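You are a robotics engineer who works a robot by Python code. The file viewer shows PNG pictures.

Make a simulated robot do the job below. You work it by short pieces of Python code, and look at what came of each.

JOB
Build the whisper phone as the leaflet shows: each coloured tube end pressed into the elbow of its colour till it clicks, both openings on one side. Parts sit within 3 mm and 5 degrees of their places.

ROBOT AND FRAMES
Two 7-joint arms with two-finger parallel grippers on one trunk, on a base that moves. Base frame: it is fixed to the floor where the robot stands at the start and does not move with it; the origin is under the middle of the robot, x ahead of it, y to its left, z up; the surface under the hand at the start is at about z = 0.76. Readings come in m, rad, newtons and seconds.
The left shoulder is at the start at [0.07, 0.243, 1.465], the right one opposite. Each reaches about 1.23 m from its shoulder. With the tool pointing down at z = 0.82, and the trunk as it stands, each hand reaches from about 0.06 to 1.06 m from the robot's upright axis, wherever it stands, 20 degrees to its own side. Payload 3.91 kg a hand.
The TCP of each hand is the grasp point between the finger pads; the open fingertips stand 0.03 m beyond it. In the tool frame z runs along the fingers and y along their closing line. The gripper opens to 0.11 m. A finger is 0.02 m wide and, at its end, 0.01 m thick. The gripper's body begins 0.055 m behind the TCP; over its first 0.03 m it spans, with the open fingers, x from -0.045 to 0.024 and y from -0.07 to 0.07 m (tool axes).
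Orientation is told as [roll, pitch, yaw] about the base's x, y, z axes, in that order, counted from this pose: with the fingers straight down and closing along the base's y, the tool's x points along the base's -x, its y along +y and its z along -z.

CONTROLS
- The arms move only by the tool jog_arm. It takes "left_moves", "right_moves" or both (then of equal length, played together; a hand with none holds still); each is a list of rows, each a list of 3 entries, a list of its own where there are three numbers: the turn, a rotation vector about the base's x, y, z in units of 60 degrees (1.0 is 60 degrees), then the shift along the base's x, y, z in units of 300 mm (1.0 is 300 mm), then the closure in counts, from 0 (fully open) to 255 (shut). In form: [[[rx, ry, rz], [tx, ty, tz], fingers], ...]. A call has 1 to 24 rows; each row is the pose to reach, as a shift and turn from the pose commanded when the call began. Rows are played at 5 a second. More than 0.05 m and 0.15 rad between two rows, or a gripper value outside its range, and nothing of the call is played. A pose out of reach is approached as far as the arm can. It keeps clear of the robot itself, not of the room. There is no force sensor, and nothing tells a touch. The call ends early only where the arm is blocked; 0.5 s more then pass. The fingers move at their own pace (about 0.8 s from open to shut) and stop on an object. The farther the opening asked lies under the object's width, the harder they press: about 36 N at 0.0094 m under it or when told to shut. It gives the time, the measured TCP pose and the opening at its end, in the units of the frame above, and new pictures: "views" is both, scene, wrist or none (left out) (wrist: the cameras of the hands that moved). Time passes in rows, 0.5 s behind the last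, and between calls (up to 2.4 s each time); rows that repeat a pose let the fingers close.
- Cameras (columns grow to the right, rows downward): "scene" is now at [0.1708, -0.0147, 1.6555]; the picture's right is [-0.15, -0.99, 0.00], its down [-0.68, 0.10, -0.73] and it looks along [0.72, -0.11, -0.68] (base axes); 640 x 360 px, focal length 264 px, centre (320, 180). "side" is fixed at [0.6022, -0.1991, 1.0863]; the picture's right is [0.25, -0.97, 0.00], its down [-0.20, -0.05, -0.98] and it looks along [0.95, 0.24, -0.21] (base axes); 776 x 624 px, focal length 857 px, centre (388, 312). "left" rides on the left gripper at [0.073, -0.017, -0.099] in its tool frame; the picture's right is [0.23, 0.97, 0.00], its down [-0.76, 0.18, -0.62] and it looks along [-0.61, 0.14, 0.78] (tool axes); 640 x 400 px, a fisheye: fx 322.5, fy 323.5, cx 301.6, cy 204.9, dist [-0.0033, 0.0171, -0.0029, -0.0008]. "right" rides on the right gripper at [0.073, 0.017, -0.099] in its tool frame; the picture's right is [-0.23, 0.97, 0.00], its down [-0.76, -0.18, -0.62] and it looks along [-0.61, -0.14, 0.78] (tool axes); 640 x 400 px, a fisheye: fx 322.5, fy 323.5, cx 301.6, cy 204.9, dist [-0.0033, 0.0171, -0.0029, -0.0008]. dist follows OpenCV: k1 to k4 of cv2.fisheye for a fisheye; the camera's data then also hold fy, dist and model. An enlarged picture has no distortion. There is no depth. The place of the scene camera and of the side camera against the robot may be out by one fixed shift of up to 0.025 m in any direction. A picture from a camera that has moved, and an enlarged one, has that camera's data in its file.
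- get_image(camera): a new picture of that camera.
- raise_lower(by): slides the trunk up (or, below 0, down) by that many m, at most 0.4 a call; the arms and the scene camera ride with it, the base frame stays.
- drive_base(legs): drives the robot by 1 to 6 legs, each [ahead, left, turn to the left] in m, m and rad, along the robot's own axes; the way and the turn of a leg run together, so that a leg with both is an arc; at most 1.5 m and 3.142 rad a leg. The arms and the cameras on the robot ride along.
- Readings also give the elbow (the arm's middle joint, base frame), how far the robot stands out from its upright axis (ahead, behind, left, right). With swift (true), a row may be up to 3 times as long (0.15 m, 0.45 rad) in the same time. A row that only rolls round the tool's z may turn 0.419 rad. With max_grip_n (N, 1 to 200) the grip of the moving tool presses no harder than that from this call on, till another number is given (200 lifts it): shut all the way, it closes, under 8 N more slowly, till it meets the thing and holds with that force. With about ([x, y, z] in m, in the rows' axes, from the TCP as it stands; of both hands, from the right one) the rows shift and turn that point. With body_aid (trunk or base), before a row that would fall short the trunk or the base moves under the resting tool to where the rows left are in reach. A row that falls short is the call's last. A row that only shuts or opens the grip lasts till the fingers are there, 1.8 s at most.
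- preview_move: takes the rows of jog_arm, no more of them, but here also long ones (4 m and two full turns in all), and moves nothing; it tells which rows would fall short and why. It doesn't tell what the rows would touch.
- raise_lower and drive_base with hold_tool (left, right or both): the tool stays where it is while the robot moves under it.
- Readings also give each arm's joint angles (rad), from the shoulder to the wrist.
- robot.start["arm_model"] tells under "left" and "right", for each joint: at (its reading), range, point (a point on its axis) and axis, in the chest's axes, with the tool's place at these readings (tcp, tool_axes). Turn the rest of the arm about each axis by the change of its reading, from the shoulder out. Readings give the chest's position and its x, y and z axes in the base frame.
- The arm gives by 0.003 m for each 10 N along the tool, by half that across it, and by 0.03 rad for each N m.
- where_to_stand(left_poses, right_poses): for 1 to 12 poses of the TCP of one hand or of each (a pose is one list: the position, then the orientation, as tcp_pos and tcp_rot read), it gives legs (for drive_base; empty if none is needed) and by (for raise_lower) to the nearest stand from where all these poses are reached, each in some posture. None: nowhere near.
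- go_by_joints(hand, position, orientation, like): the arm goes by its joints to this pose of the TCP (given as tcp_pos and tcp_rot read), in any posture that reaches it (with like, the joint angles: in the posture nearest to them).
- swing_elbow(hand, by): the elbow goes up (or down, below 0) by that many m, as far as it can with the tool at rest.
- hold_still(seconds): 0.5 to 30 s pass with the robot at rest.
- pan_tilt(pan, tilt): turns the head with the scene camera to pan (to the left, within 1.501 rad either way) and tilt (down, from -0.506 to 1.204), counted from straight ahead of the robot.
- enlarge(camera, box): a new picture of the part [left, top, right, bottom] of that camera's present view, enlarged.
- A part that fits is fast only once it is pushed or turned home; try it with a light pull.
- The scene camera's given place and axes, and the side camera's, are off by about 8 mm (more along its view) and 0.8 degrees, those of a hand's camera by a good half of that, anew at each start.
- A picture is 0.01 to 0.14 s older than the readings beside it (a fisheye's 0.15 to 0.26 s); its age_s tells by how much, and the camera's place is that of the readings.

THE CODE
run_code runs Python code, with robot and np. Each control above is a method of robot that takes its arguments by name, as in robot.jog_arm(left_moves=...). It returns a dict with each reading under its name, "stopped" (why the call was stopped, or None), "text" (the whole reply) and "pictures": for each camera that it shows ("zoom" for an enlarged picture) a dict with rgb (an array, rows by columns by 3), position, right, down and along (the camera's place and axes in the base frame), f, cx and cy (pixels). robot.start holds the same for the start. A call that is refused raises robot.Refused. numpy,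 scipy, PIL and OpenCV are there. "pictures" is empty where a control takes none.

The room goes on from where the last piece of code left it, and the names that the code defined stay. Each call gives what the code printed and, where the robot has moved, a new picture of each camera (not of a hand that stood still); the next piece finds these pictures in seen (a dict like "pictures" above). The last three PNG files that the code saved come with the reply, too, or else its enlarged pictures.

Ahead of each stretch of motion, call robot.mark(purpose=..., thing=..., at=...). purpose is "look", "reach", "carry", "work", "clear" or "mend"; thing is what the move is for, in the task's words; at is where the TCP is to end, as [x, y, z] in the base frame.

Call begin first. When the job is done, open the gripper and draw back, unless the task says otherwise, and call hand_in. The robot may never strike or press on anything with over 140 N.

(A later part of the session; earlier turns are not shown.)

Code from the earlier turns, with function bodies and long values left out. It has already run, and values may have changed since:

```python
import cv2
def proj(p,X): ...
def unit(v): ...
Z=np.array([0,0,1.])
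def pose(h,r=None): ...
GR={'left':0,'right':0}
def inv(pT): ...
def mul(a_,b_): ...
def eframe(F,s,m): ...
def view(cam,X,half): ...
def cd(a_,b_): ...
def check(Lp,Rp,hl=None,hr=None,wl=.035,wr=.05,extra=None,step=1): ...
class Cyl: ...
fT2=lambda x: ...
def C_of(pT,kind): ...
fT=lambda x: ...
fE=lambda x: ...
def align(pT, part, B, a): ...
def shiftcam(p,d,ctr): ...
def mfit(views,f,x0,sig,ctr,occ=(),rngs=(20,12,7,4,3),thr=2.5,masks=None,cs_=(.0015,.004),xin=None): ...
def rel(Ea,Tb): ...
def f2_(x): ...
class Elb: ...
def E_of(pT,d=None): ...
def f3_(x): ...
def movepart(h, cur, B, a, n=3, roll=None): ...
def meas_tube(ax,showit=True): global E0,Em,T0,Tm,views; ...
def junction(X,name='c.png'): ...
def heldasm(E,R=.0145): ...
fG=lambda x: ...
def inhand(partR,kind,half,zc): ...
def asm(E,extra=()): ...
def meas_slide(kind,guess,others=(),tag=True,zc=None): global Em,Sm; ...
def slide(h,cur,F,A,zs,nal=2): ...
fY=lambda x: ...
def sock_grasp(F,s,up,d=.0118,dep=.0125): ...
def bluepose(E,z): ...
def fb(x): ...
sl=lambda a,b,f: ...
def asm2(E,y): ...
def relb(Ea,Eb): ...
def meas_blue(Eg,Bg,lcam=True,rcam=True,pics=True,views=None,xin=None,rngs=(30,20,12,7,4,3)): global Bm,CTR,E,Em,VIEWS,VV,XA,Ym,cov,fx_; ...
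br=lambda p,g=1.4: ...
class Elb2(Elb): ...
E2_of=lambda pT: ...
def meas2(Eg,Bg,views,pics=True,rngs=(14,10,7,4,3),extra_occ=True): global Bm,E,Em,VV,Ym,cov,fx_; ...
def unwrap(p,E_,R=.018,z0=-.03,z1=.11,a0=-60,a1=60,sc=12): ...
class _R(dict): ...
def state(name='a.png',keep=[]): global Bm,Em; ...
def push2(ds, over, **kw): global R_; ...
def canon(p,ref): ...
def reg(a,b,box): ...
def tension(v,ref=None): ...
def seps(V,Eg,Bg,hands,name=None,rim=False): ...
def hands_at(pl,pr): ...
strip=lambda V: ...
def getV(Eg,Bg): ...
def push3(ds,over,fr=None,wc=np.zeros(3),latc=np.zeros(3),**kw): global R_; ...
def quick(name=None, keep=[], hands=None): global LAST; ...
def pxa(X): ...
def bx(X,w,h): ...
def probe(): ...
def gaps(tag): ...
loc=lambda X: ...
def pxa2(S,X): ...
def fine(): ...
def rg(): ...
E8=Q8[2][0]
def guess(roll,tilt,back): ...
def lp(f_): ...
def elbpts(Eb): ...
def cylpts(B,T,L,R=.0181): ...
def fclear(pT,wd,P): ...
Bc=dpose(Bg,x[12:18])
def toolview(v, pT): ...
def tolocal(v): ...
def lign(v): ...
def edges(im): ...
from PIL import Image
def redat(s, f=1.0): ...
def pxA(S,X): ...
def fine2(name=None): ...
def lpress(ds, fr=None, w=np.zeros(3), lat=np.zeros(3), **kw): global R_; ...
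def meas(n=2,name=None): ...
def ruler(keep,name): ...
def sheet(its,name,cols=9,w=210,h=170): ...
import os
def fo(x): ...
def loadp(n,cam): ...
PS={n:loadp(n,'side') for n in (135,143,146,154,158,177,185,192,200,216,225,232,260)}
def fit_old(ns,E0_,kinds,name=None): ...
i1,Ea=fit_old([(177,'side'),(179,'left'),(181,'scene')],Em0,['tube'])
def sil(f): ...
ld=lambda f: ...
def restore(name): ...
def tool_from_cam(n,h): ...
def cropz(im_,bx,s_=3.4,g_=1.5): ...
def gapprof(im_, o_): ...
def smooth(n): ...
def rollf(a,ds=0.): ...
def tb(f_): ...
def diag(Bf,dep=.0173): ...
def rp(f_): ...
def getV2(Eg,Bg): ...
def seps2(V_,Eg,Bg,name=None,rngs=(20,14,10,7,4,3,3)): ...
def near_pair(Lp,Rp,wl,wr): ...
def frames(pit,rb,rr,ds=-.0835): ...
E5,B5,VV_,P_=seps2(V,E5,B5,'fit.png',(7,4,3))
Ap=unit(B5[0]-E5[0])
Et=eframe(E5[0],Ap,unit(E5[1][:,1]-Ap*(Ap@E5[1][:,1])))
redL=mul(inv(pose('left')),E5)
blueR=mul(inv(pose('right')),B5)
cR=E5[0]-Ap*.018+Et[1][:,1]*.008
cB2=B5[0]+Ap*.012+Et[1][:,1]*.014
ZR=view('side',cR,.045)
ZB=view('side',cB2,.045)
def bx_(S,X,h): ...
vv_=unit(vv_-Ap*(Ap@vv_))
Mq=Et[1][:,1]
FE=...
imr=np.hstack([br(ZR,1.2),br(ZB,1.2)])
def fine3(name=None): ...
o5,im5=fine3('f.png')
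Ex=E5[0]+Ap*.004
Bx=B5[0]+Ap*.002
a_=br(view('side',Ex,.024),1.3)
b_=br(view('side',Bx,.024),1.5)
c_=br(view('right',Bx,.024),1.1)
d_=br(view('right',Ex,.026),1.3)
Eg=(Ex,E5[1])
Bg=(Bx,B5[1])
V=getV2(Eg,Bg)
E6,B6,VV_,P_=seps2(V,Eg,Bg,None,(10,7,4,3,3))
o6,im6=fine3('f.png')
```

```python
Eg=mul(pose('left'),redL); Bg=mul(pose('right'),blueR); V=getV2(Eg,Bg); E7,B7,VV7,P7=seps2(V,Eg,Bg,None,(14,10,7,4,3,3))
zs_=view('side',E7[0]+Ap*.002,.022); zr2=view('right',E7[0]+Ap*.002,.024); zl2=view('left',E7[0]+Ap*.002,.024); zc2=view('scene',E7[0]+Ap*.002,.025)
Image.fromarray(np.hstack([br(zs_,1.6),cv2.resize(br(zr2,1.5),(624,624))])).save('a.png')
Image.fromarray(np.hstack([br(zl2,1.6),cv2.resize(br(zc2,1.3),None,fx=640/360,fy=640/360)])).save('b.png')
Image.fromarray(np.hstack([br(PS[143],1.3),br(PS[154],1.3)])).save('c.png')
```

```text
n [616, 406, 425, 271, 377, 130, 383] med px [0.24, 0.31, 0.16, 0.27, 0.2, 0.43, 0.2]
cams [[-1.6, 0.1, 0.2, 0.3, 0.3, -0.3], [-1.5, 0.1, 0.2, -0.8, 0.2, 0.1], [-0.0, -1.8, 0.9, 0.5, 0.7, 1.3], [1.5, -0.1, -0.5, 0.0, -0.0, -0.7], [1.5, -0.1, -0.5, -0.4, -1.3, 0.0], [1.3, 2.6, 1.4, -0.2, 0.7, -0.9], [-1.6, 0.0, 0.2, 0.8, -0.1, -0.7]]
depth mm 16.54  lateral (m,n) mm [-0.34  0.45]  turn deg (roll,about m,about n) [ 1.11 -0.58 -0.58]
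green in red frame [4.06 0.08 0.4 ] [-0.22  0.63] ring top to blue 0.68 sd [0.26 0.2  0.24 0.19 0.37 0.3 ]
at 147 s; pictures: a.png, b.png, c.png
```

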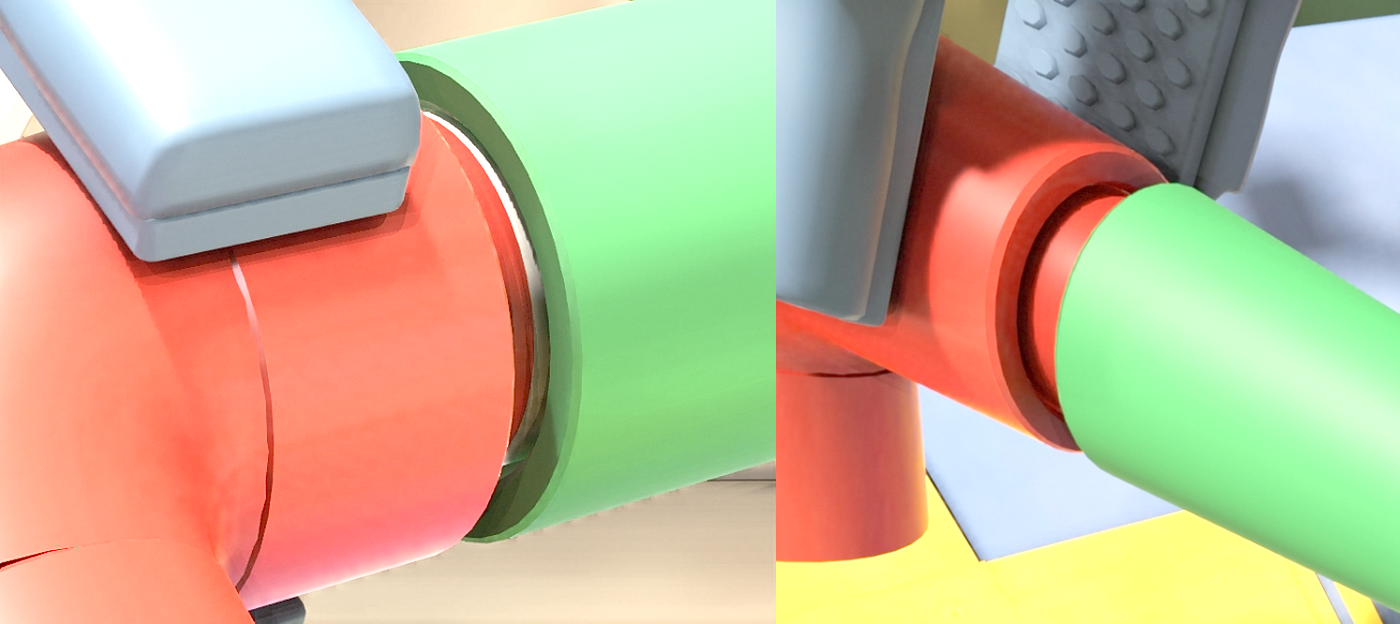

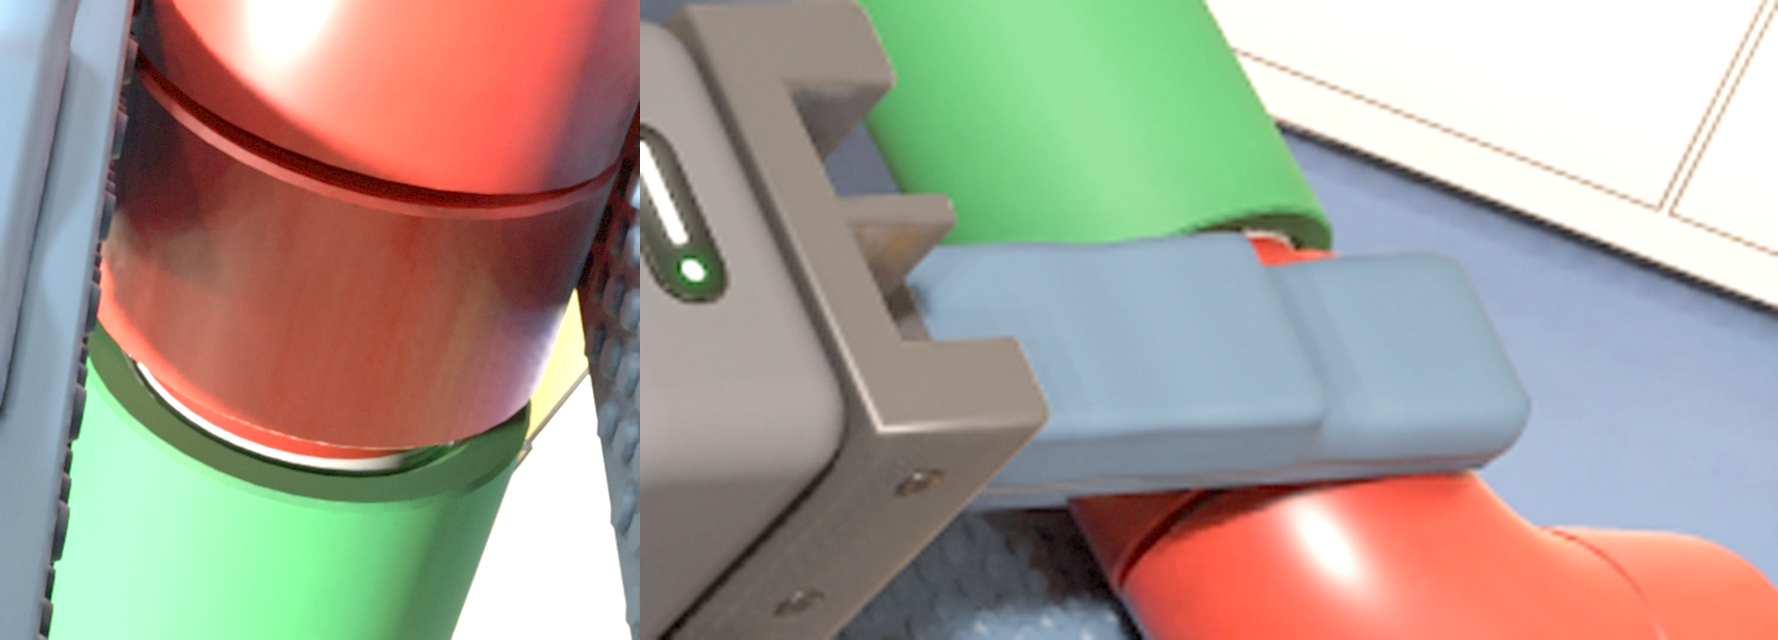

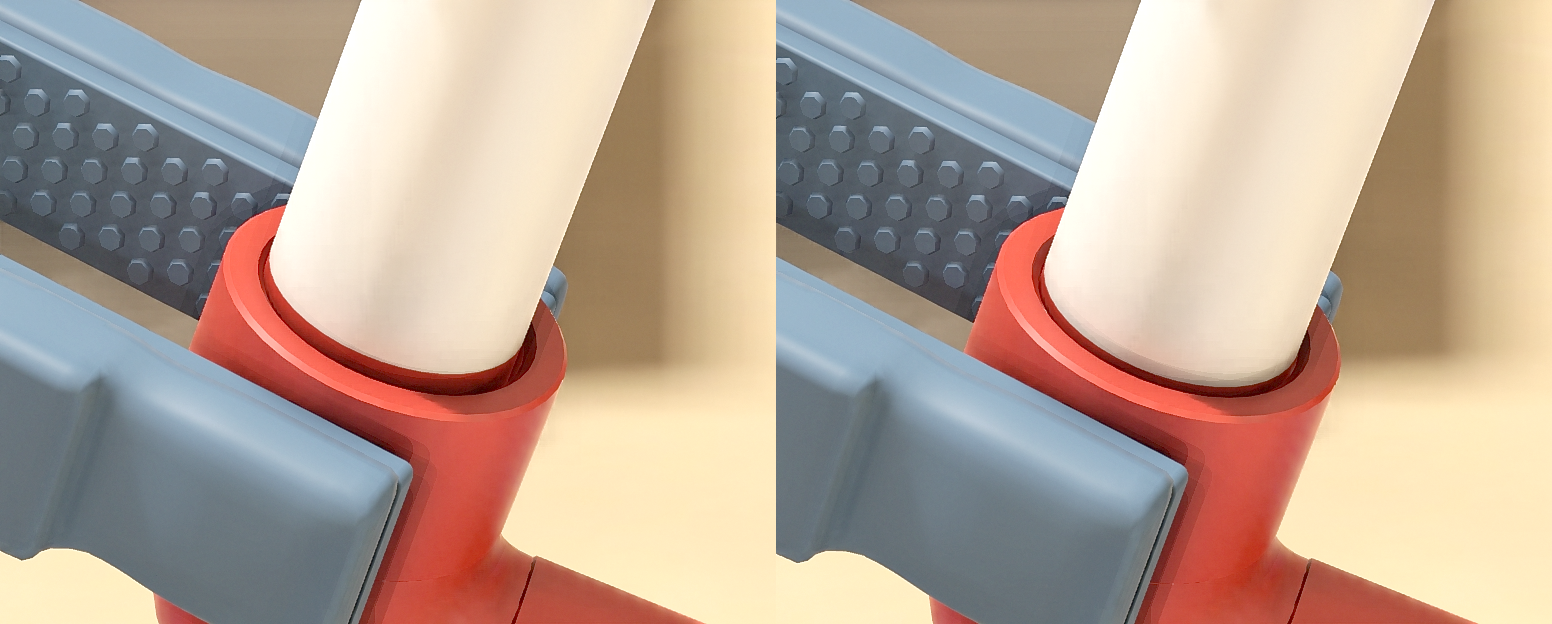

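```python
from scipy.optimize import least_squares
def ringpts(p,C,A_,r,arc,rng,chan,sign,n=41):
    # edge points near the circle (centre C, axis A_, radius r); arc in degrees about the side that faces the camera
    v=p['position']-C; v=unit(v-A_*(v@A_)); e=np.cross(A_,v); an=np.radians(np.linspace(*arc,n)); D=np.outer(np.cos(an),v)+np.outer(np.sin(an),e)
    q=proj(p,C+r*D); t=proj(p,C+r*(D+.01*np.cross(A_,D)))-q; t/=np.linalg.norm(t,axis=1)[:,None]; nr=np.c_[t[:,1],-t[:,0]]; nr*=np.sign(((q-proj(p,C[None]))*nr).sum(1))[:,None]
    I=cv2.GaussianBlur(chan(p['rgb'].astype(np.float32)),(0,0),.9); ss=np.arange(-rng,rng+.01,.25); out=[]
    for q_,n_,d_ in zip(q,nr,D):
        xy=q_+ss[:,None]*n_-.5; pr=cv2.remap(I,xy[None,:,0].astype(np.float32),xy[None,:,1].astype(np.float32),cv2.INTER_LINEAR)[0]; g=np.gradient(pr)*sign; j=g.argmax()
        if 0<j<len(ss)-1 and g[j]>.25: out.append(np.r_[q_+ss[j]*n_,n_,d_])
    return np.array(out)
def fitring(p,C,A_,r,arc,rngs,chan,sign,free_r=False):
    v=p['position']-C; v=unit(v-A_*(v@A_)); e=np.cross(A_,v); x=np.zeros(3)
    for rng in rngs:
        P=ringpts(p,C+A_*x[0]+e*x[1],A_,r+x[2],arc,rng,chan,sign)
        res_=lambda x:np.r_[((proj(p,C+A_*x[0]+e*x[1]+(r+x[2])*P[:,4:7])-P[:,:2])*P[:,2:4]).sum(1),x[2]/(1e-2 if free_r else 1e-7)]
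        s_=least_squares(res_,x,x_scale=1e-3,loss='soft_l1',f_scale=.5); x=s_.x
    return x*1e3,P,np.median(np.abs(s_.fun))
def drawP(p,Ps,g=1.3):
    im_=cv2.resize(br(p,g),None,fx=1.25,fy=1.25,interpolation=cv2.INTER_CUBIC)
    for P in Ps:
        for q in P: cv2.circle(im_,(int(q[0]*1.25),int(q[1]*1.25)),1,(0,255,255),-1)
    return im_
Gc_=lambda i:i[...,1]; Rc_=lambda i:i[...,0]
outs=[]
for n in (143,154):
    p=PS[n]; A_=Ea[1][:,0]; C=Ea[0]-A_*(.001 if n==143 else .0024)
    xb,Pb,mb_=fitring(p,C+A_*.001,A_,.01335,(-80,80),(30,12,5),Gc_,-1)
    v=unit(p['position']-C); e=np.cross(A_,unit(v-A_*(v@A_))); C2=C+A_*(.001+xb[0]*1e-3-(.0014 if n==143 else .0003))+e*xb[1]*1e-3
    xi,Pi,mi=fitring(p,C2,A_,.0145,(-115,115),(8,5,4),Rc_,1,True)
    print(n,'elev',np.degrees(np.arcsin(v@A_)).round(1),'band',xb.round(2),mb_.round(2),'inner edge',xi.round(2),mi.round(2),'band offset',round((.0014 if n==143 else .0003)*1e3-xi[0],2))
    outs.append(drawP(p,[Pb,Pi]))
Image.fromarray(np.hstack(outs)).save('a.png')
outs=[]; A_=unit(B7[0]-E7[0]); gd=unit(-Z-A_*(-Z@A_))
for p in (zs_,zl2):
    C=E7[0]+A_*.0035; v=unit(p['position']-C); vl_=unit(v-A_*(v@A_)); e=np.cross(A_,vl_); el=np.arcsin(-v@A_)
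    xb,Pb,mb_=fitring(p,C,A_,.01335,(-55,55) if p is zs_ else (-35,35),(30,12,5),Gc_,1)
    C2=C+A_*(xb[0]*1e-3+.0007)+e*xb[1]*1e-3+gd*.0007
    xi,Pi,mi=fitring(p,C2,A_,.0176,(-65,85) if p is zs_ else (-60,75),(10,5,4),Gc_,1)
    print('elev',np.degrees(el).round(1),'band',xb.round(2),mb_.round(2),'green face edge',xi.round(2),mi.round(2),'band edge before green face',round(.7+xi[0],2),'g.v',(gd@vl_).round(2))
    outs.append(cv2.resize(drawP(p,[Pb,Pi],1.6),None,fx=780/(p['rgb'].shape[0]*1.25),fy=780/(p['rgb'].shape[0]*1.25)))
Image.fromarray(np.hstack(outs)).save('b.png')
```

```text
143 elev 30.4 band [ 1.4  -0.13  0.  ] 0.19 inner edge [0.01 0.45 0.06] 0.5 band offset 1.39
154 elev 30.5 band [ 0.14  0.02 -0.  ] 0.18 inner edge [-0.01  0.02  0.06] 0.33 band offset 0.31
elev 30.4 band [ 1.69 -0.32 -0.  ] 0.18 green face edge [-0.35 -0.19 -0.  ] 0.27 band edge before green face 0.35 g.v -0.4
elev 34.5 band [1.26 0.73 0.  ] 0.2 green face edge [-0.22  0.02 -0.  ] 0.24 band edge before green face 0.48 g.v -0.52
at 147 s; pictures: a.png, b.png
```

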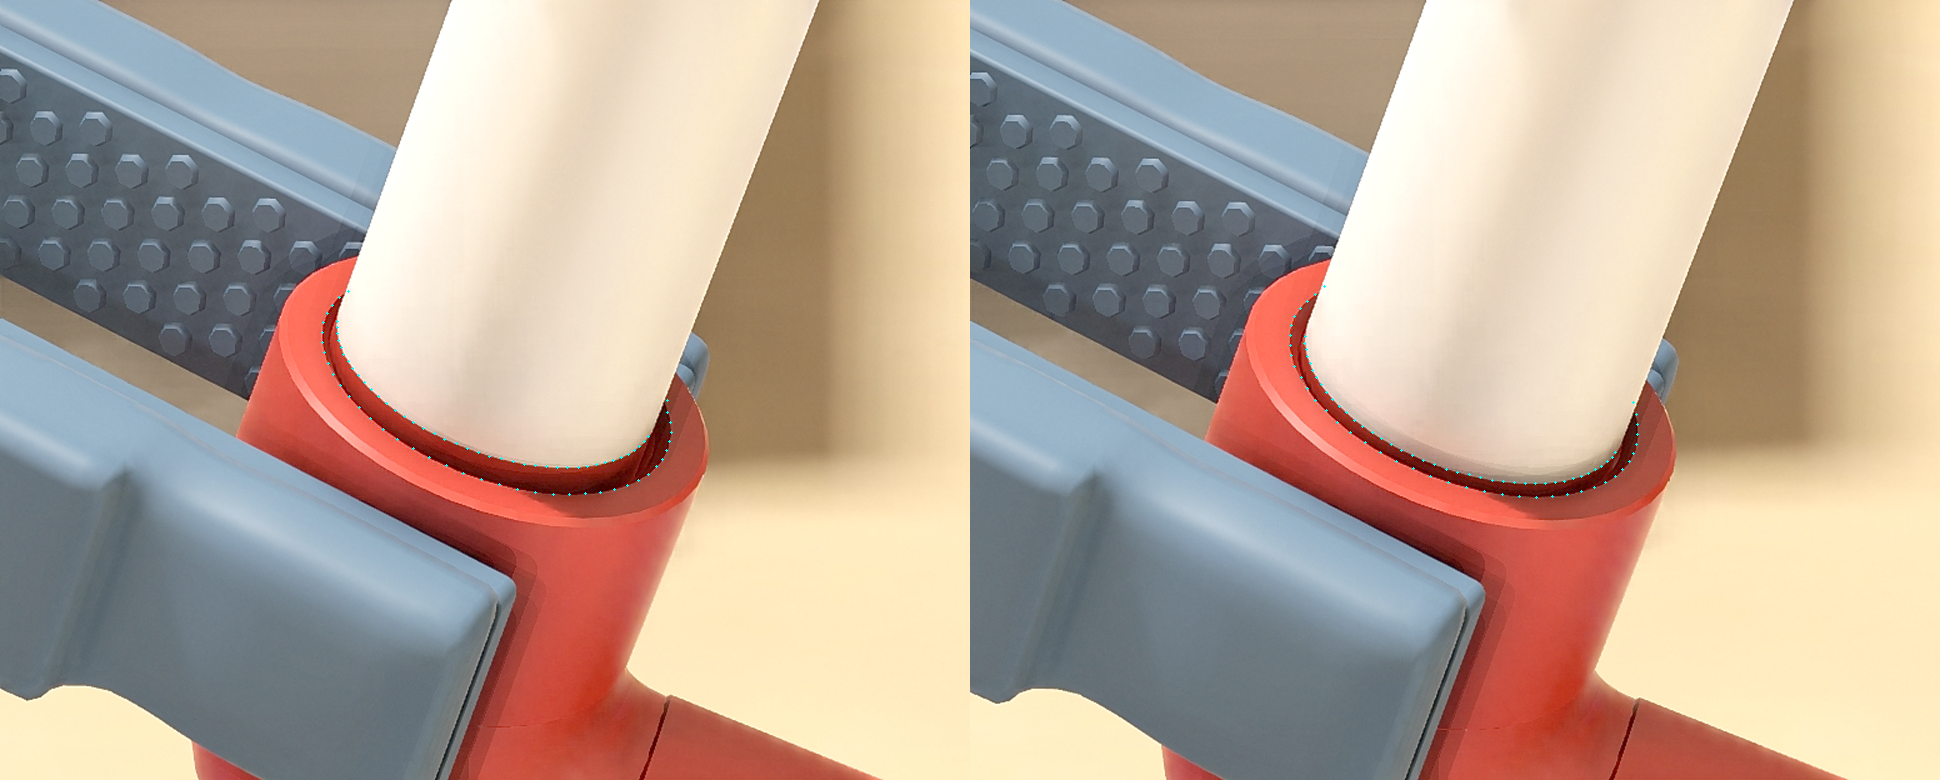

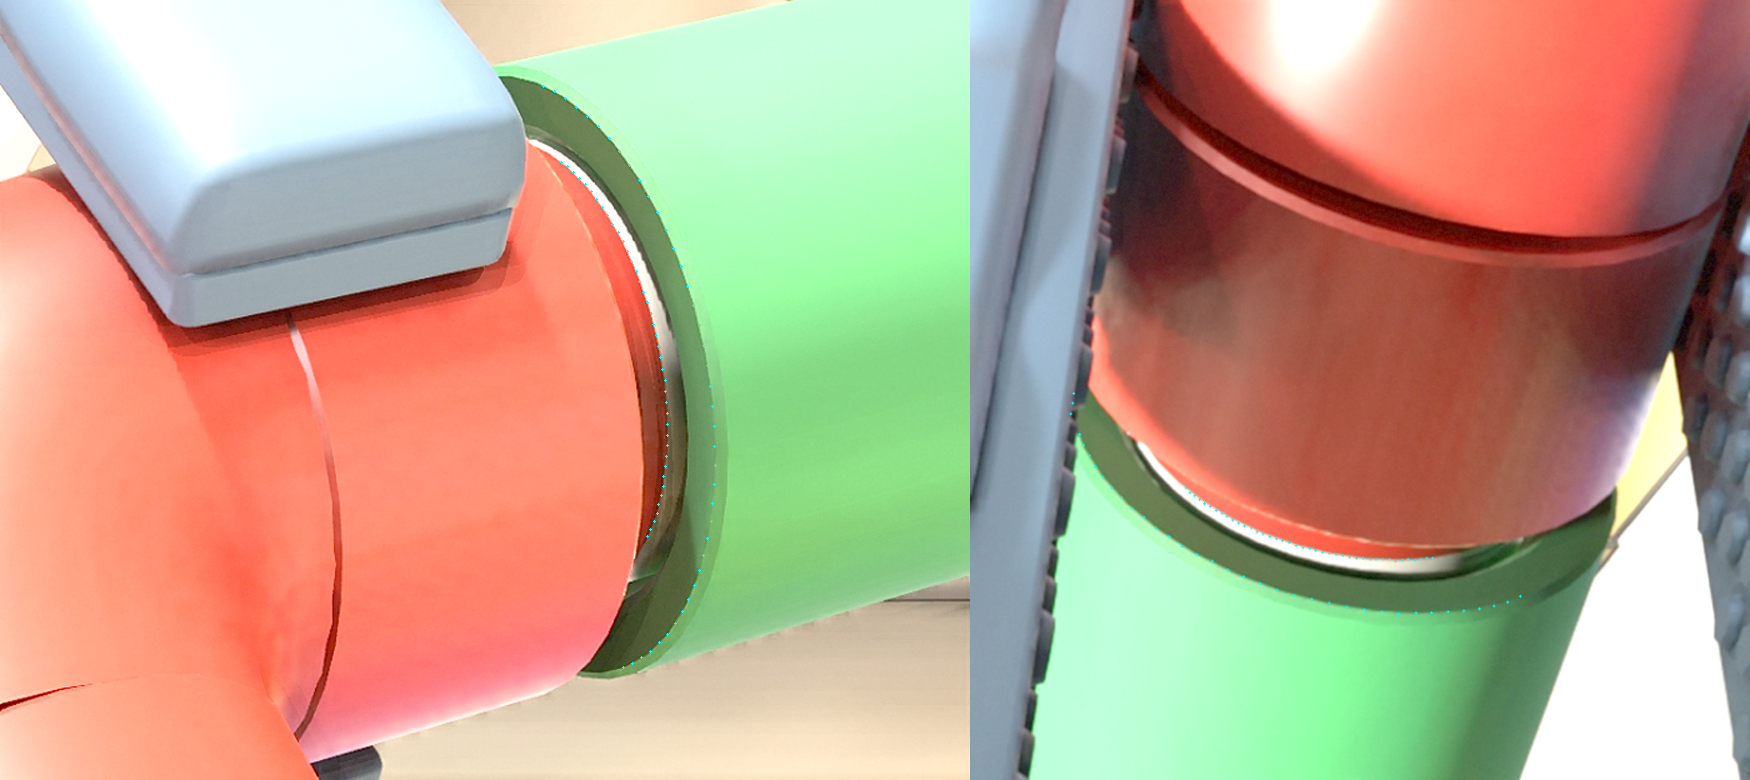

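```python
zl_=sorted(f for f in os.listdir('pics') if f.endswith('_zoom.png')); zl_=sorted(zl_,key=lambda f:int(f.split('_')[0]))
its=[(f[:-4],ld(f)) for f in zl_[-48:]]; sheet(its,'s1.png',cols=12,w=160,h=130)
```

```text
at 147 s; pictures: s1.png
```

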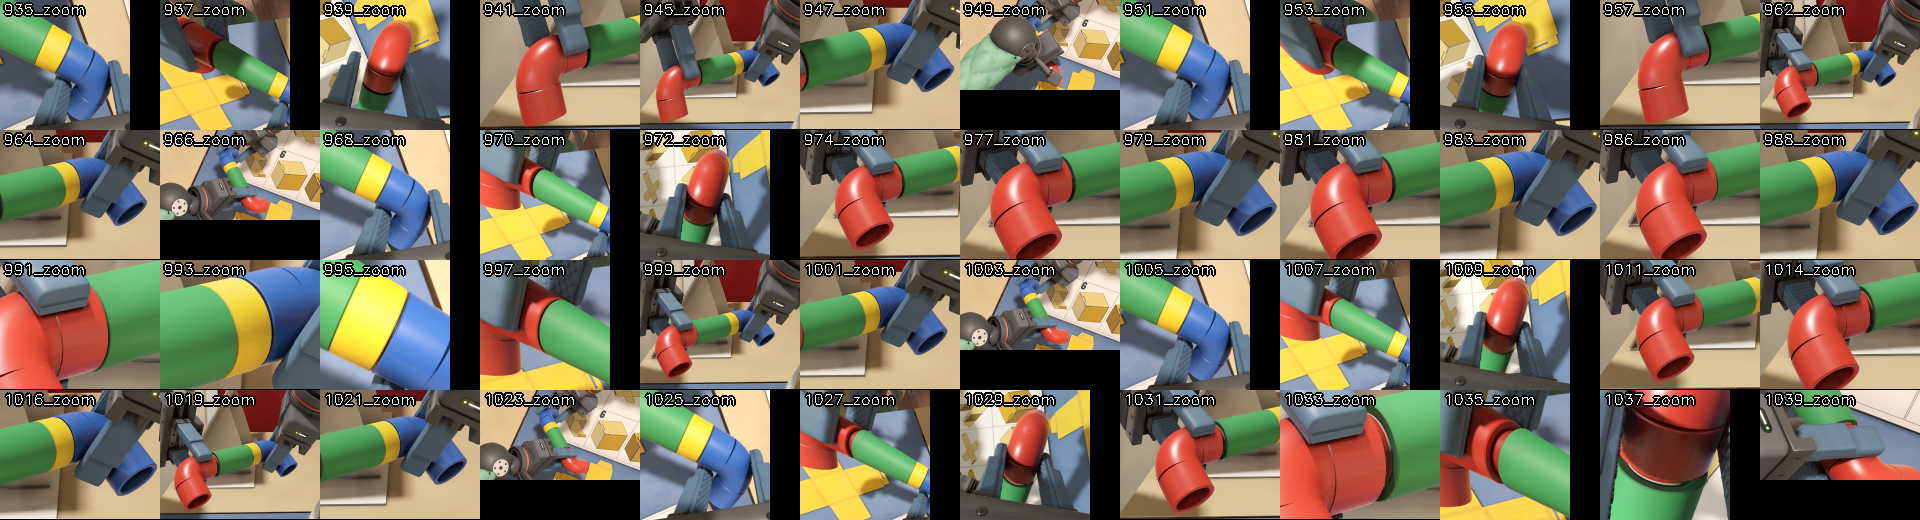

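```python
A_=unit(B7[0]-E7[0]); gd=unit(-Z-A_*(-Z@A_))
def two_edges(p,C,A_,r1,ch1,s1,r2,ch2,s2,arc,d0,lat=np.zeros(3),rng1=(30,12,5)):
    v=unit(p['position']-C); e=np.cross(A_,unit(v-A_*(v@A_)))
    x1,P1,m1=fitring(p,C,A_,r1,arc,rng1,ch1,s1); C2=C+A_*(x1[0]*1e-3+d0)+e*x1[1]*1e-3+lat
    x2,P2,m2=fitring(p,C2,A_,r2,arc,(6,4,3),ch2,s2); print('   first',x1.round(2),m1.round(2),'second',x2.round(2),m2.round(2),'distance',round(d0*1e3+x2[0],2)); return drawP(p,[P1,P2],1.5)
RG=lambda i:i[...,0]-i[...,1]; Bc_=lambda i:i[...,2]
print('pressed: red edge -> green chamfer/face edge'); i1=two_edges(loadp(991,'side'),E6[0],A_,.0176,Rc_,-1,.0176,Gc_,1,(-35,75),.0002,gd*.0007)
print('now: red edge -> green face edge'); i2=two_edges(loadp(1033,'side'),E7[0]+A_*.001,A_,.0176,Rc_,-1,.0176,Gc_,1,(-35,75),.0045,gd*.0007,(14,8,5))
print('now: red edge -> band'); i3=two_edges(loadp(1033,'side'),E7[0]+A_*.001,A_,.0176,Rc_,-1,.01335,Gc_,1,(-35,55),.004,rng1=(14,8,5))
print('pressed: ring edge -> blue face edge'); i4=two_edges(loadp(993,'side'),B6[0],A_,.0176,Rc_,-1,.0176,Bc_,1,(-55,60),.0006,-gd*.0007)
print('pressed: green edge -> ring face edge'); i5=two_edges(loadp(993,'side'),B6[0]-A_*.0175,A_,.0176,Rc_,1,.0176,Rc_,1,(-55,60),.0003)
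Image.fromarray(np.hstack([i1,i2])).save('a.png'); Image.fromarray(np.hstack([i4,i5])).save('b.png')
A0_=E8[1][:,0]; outs=[]
for n in (744,342):
    p=loadp(n,'side'); C=Bc[0]
    xb,Pb,mb_=fitring(p,C,-A0_,.01335,(-70,70),(30,12,5),Rc_,-1); v=unit(p['position']-C); e=np.cross(-A0_,unit(v-A0_*(v@A0_))); C2=C-A0_*(xb[0]*1e-3-.0003)+e*xb[1]*1e-3
    xi,Pi,mi=fitring(p,C2,-A0_,.01456,(-100,100),(8,5,4),Rc_,1); print(n,'blue band',xb.round(2),xi.round(2),mi.round(2),'offset',round(.3-xi[0],2)); outs.append(drawP(p,[Pb,Pi],1.8))
Image.fromarray(np.hstack(outs)).save('c.png')
```

```text
pressed: red edge -> green chamfer/face edge
   first [0.41 0.01 0.  ] 0.55 second [ 0.12 -0.32 -0.  ] 0.26 distance 0.32
now: red edge -> green face edge
   first [-0.39 -0.07  0.  ] 0.56 second [ 0.45 -0.48 -0.  ] 0.26 distance 4.95
now: red edge -> band
   first [-0.38 -0.14 -0.  ] 0.35 second [ 0.57 -0.19 -0.  ] 0.19 distance 4.57
pressed: ring edge -> blue face edge
   first [-0.25  0.39  0.  ] 0.37 second [ 0.22  0.13 -0.  ] 0.26 distance 0.82
pressed: green edge -> ring face edge
   first [0.6  1.07 0.  ] 2.11 second [-0.27 -0.01  0.  ] 0.94 distance 0.03
744 blue band [-0.36 -0.34 -0.  ] [-0.03  0.08  0.  ] 0.42 offset 0.33
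342 blue band [-1.76  4.06 -0.  ] [-0.42 -0.3   0.  ] 1.52 offset 0.72
at 147 s; pictures: a.png, b.png, c.png
```

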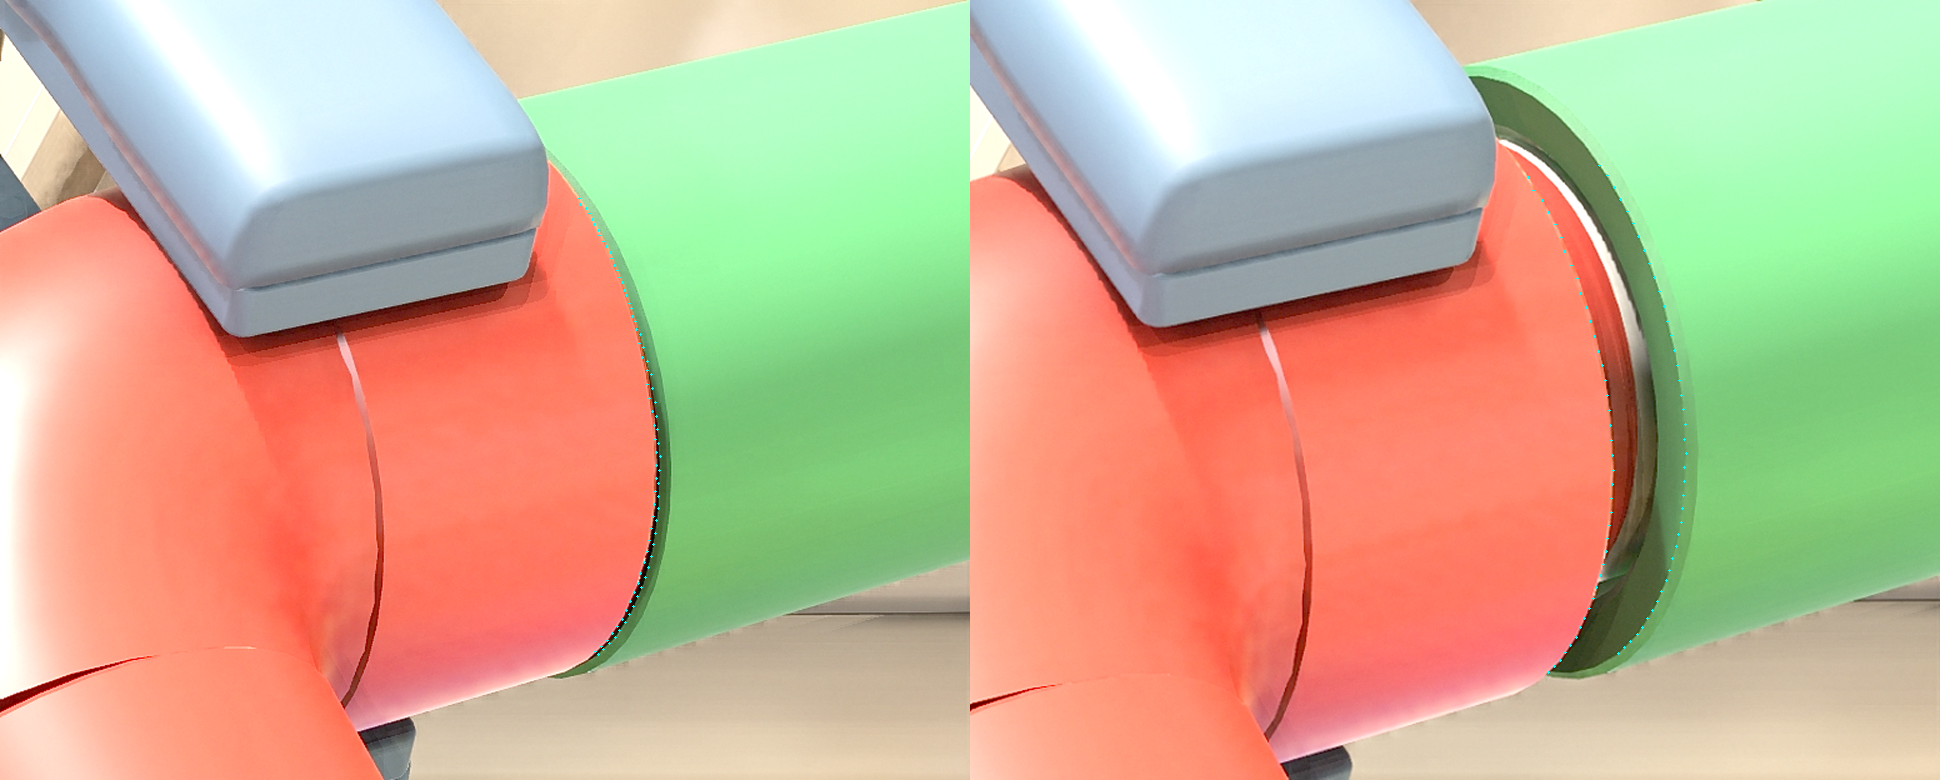

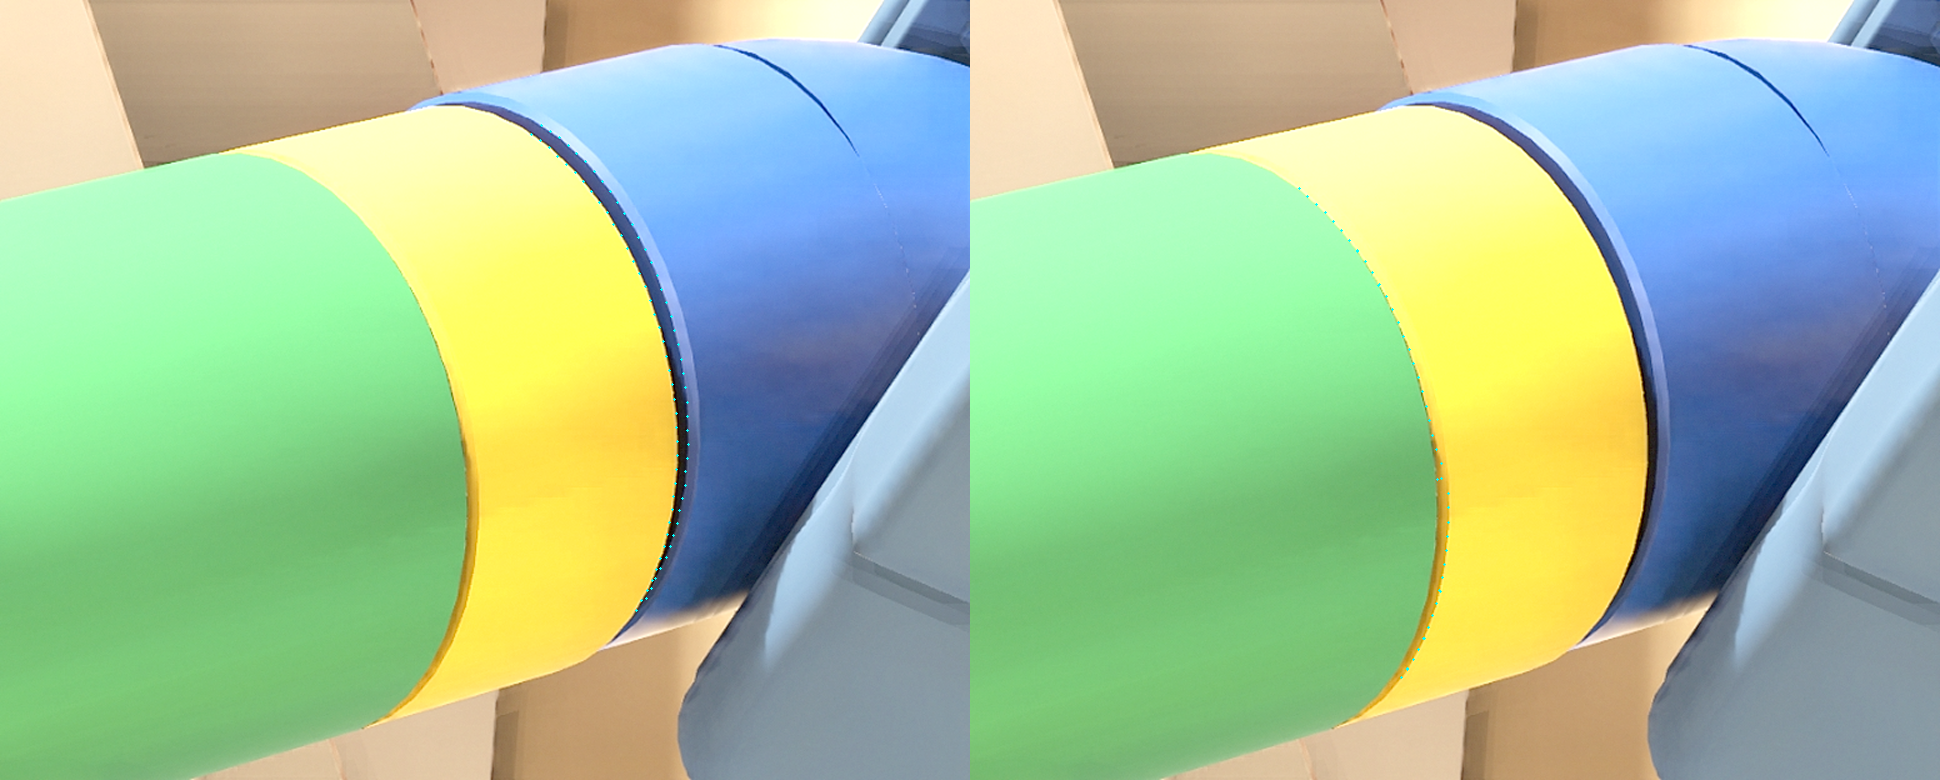

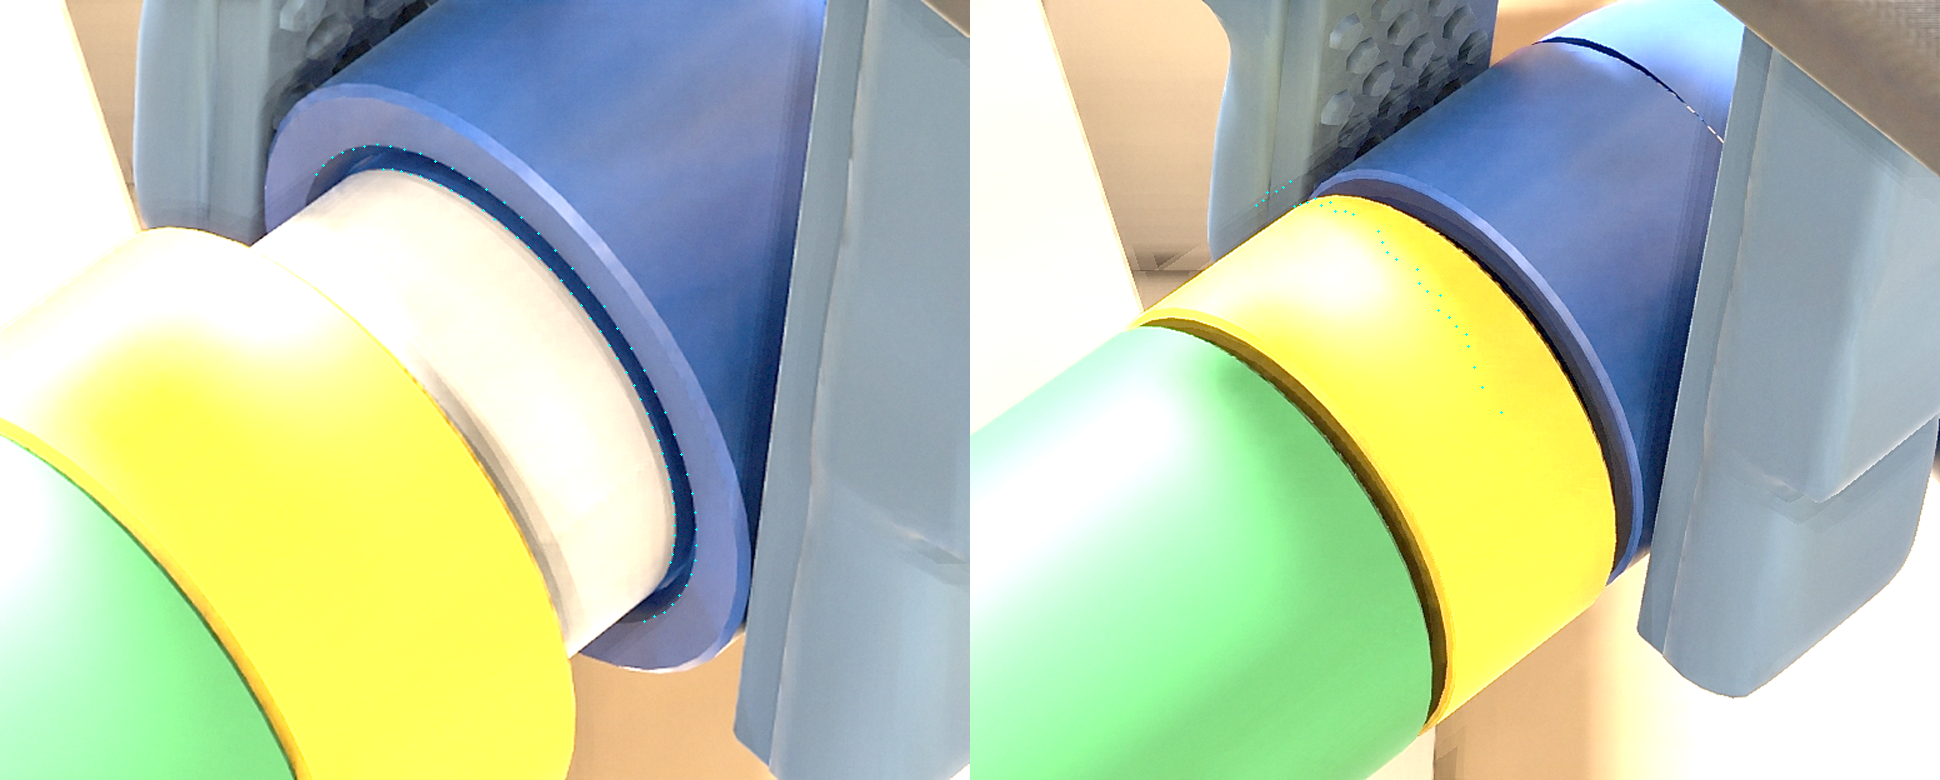

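```python
Ap=unit(B7[0]-E7[0]); Et=eframe(E7[0],Ap,unit(E7[1][:,1]-Ap*(Ap@E7[1][:,1]))); redL=mul(inv(pose('left')),E7); gd=unit(-Z-Ap*(-Z@Ap))
def rgap(guess_shift,d0):
    # red rim to green face, in the side camera's close-up (0.32 = as in the last press)
    p=view('side',E7[0]+Ap*guess_shift,.022); C=E7[0]+Ap*guess_shift; v=unit(p['position']-C); e=np.cross(Ap,unit(v-Ap*(v@Ap)))
    x1,P1,m1=fitring(p,C,Ap,.0176,(-35,75),(26,12,5),RG,-1); x1,P1,m1=fitring(p,C+Ap*x1[0]*1e-3,Ap,.0176,(-35,75),(6,4),Rc_,-1) if False else (x1,P1,m1)
    C2=C+Ap*(x1[0]*1e-3+d0)+e*x1[1]*1e-3+gd*.0007; x2,P2,m2=fitring(p,C2,Ap,.0176,(-20,75),(11,5,3),Gc_,1)
    print('red edge',x1.round(2),'gap',round(d0*1e3+x2[0],2),m2.round(2)); return drawP(p,[P1,P2],1.4)
robot.mark(purpose='work',thing='press the red tube end into the red elbow till it clicks',at=(pose('left')[0]+Ap*.007).tolist())
lpress([.6,1.6,2.8,3.9,4.8,5.6,5.6,5.6],[.4,.8,1,1,1,1,1,1],w=Et[1]@np.radians([1.1,-.65,-.28]),lat=Et[1]@np.array([0,-.3e-3,-.1e-3]),max_grip_n=10)
o7,im7=fine3(); Image.fromarray(rgap(.0052,.0018)).save('a.png')
```

```text
tcp moved [ 2.4823 -0.1538 -1.3691] t 148.7 None 0.0346
{'red': (1.91, 0.21, 0.92), 'lfinger': (2.81, 0.79, 1.0), 'blue': (1.11, -0.08, 1.0), 'rfinger': (1.18, -0.04, 0.99)}
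red edge [-0.08 -0.72  0.  ] gap 1.44 0.19
at 149 s; pictures: scene, left, side, a.png
```

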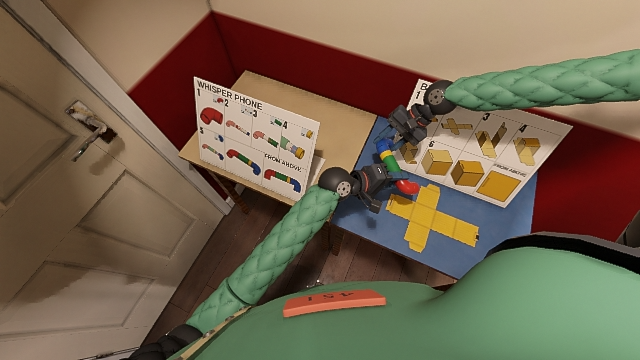

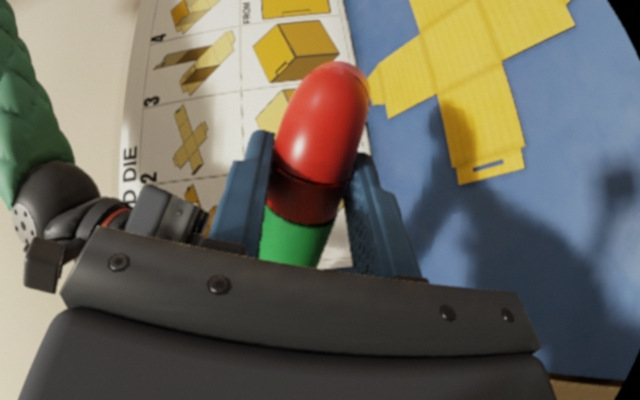

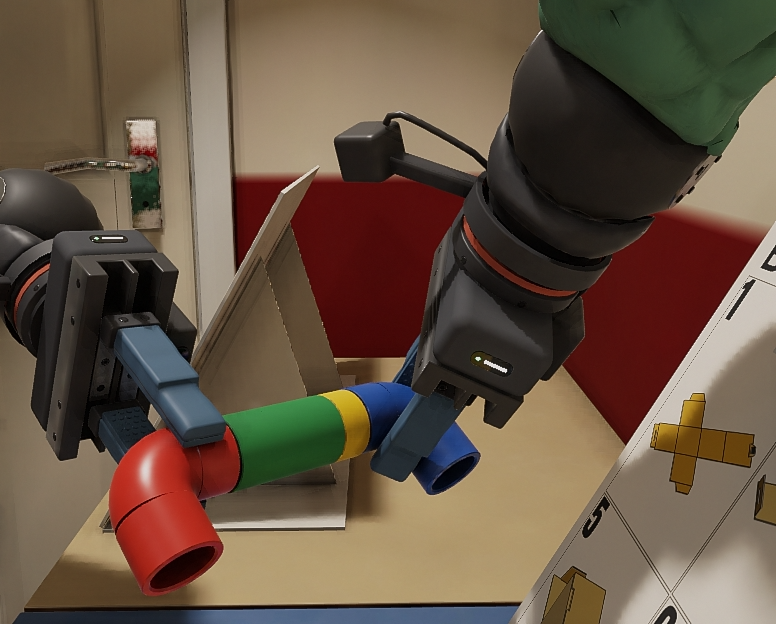

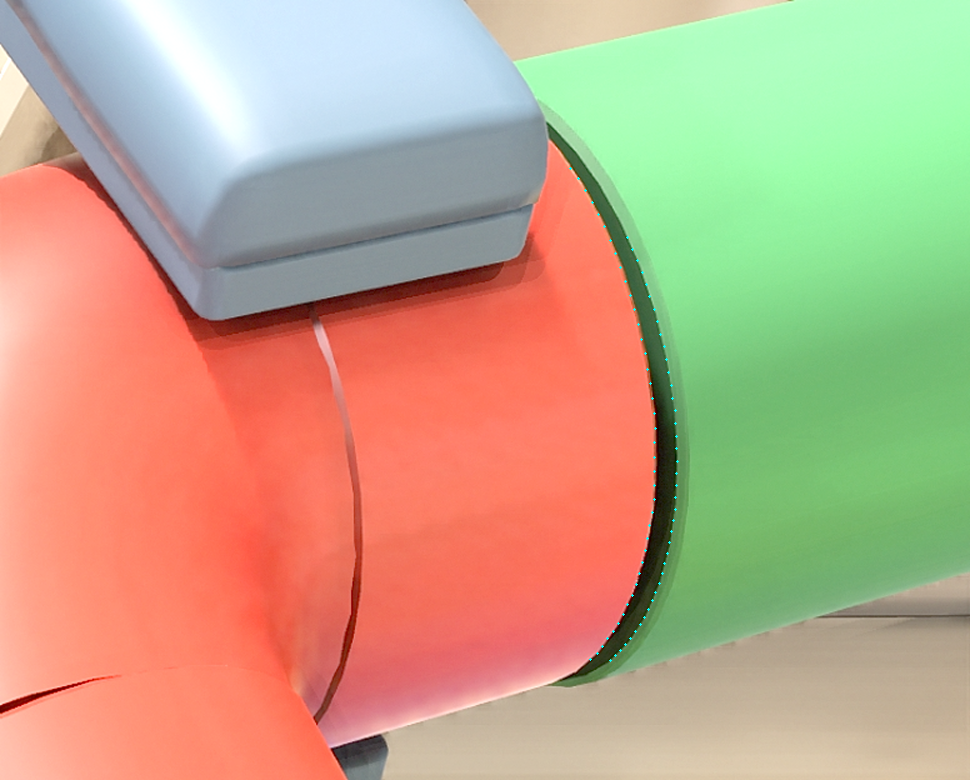

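```python
V=getV2(mul(pose('left'),redL),mul(pose('right'),blueR)); E8n,B8n,_,_=seps2(V,(E7[0]+Ap*.005,E7[1]),(B7[0]+Ap*.001,B7[1]),None,(14,10,7,4,3,3))
lpress([.6,1.2,1.7,1.7,1.7])
o8,im8=fine3(); Image.fromarray(rgap(.0066,.0009)).save('a.png')
```

```text
n [618, 394, 406, 267, 384, 128, 413] med px [0.24, 0.28, 0.15, 0.23, 0.23, 0.35, 0.16]
cams [[-1.4, -0.0, 0.1, 0.3, 0.0, -0.3], [-1.1, 0.1, 0.1, -0.9, 0.1, 0.1], [0.2, -1.7, 0.9, 0.7, 1.1, 1.4], [1.0, 0.6, -0.1, 0.2, 0.0, -0.7], [1.0, 0.6, -0.1, -0.4, -1.3, 0.0], [1.5, -0.0, -0.7, -0.4, 0.7, 0.6], [-1.4, -0.0, 0.1, 0.5, -0.5, -1.1]]
depth mm 19.70  lateral (m,n) mm [0.27 0.09]  turn deg (roll,about m,about n) [ 0.2   0.21 -0.1 ]
green in red frame [0.94 0.25 0.76] [0.13 0.03] ring top to blue 0.67 sd [0.27 0.2  0.24 0.19 0.35 0.29]
tcp moved [ 1.0486 -0.9739  0.9808] t 149.8 None 0.0346
{'red': (3.22, 0.45, 0.92), 'lfinger': (4.09, 1.02, 0.99), 'blue': (1.44, -0.13, 1.0), 'rfinger': (1.36, -0.11, 0.99)}
red edge [-0.18 -0.49  0.  ] gap 1.14 1.13
at 150 s; pictures: scene, side, a.png
```

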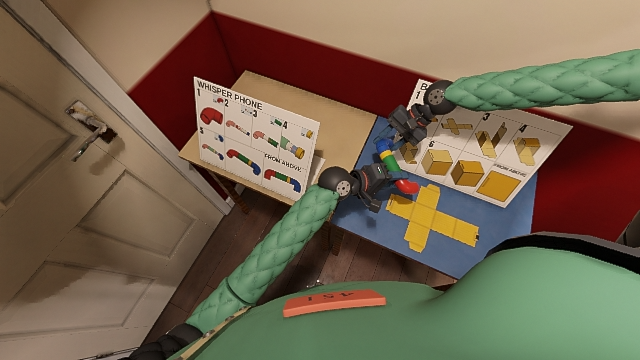

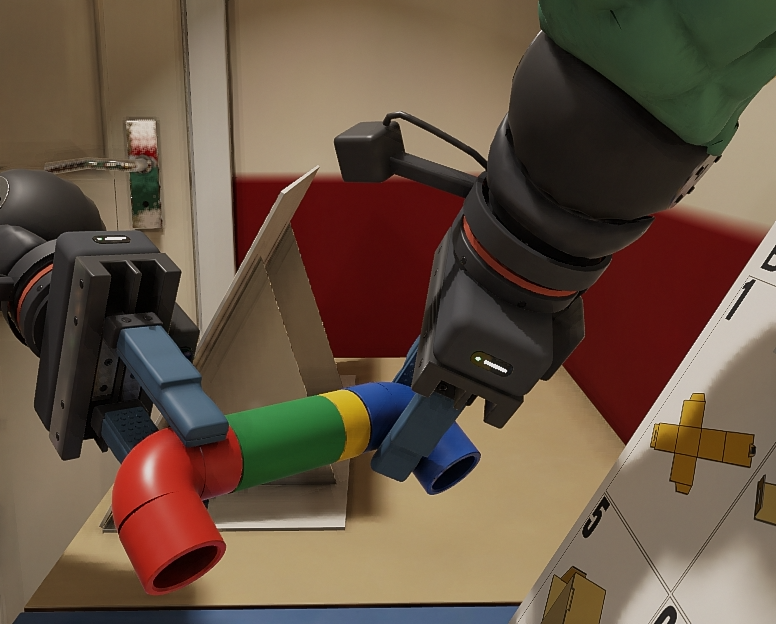

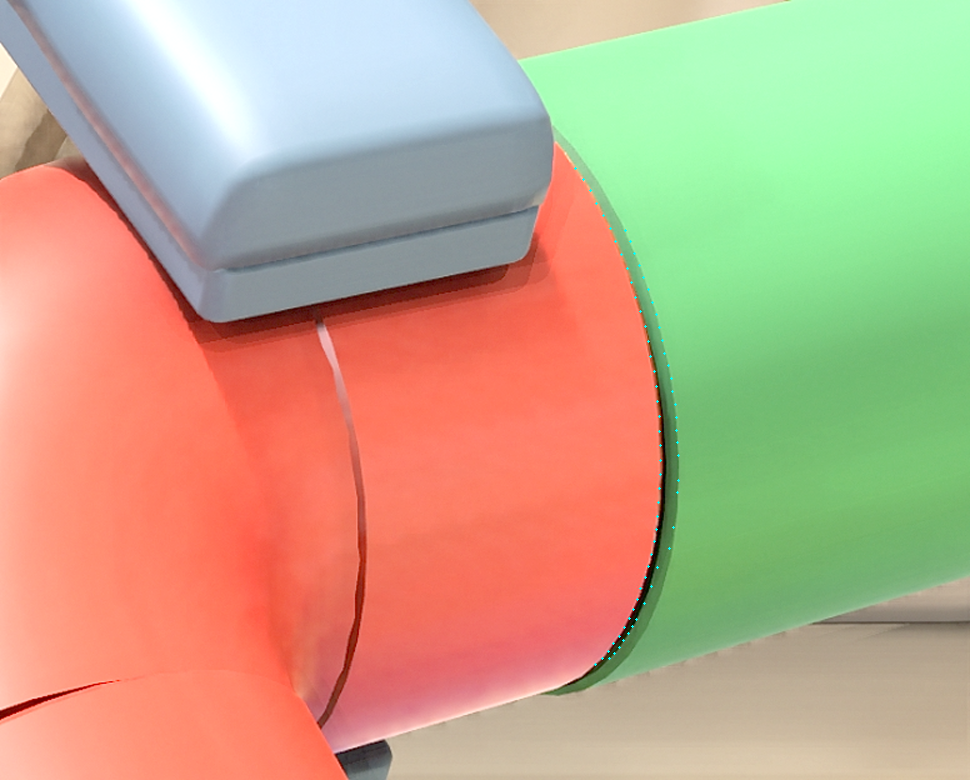

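```python
import inspect
print(pose('left'), pose('right'))
print(Ap, GR)
for c in ['scene','side','left','right']:
    r=robot.get_image(camera=c)
    from PIL import Image
    Image.fromarray(r['pictures'][c]['rgb']).save(f'/tmp/now_{c}.png')
print(r['text'])
```

```text
(array([ 0.9485, -0.0174,  0.9312]), array([[-0.8192,  0.1717, -0.5472],
       [ 0.5701,  0.3469, -0.7447],
       [ 0.062 , -0.9221, -0.382 ]])) (array([ 1.036 , -0.12  ,  0.9264]), array([[-0.2735,  0.9012,  0.3361],
       [ 0.8602,  0.0727,  0.5048],
       [ 0.4305,  0.4272, -0.7951]]))
[ 0.8461 -0.5311 -0.0453] {'left': 255, 'right': 255}
taken
at 150 s; pictures: now_side.png, now_left.png, now_right.png
```

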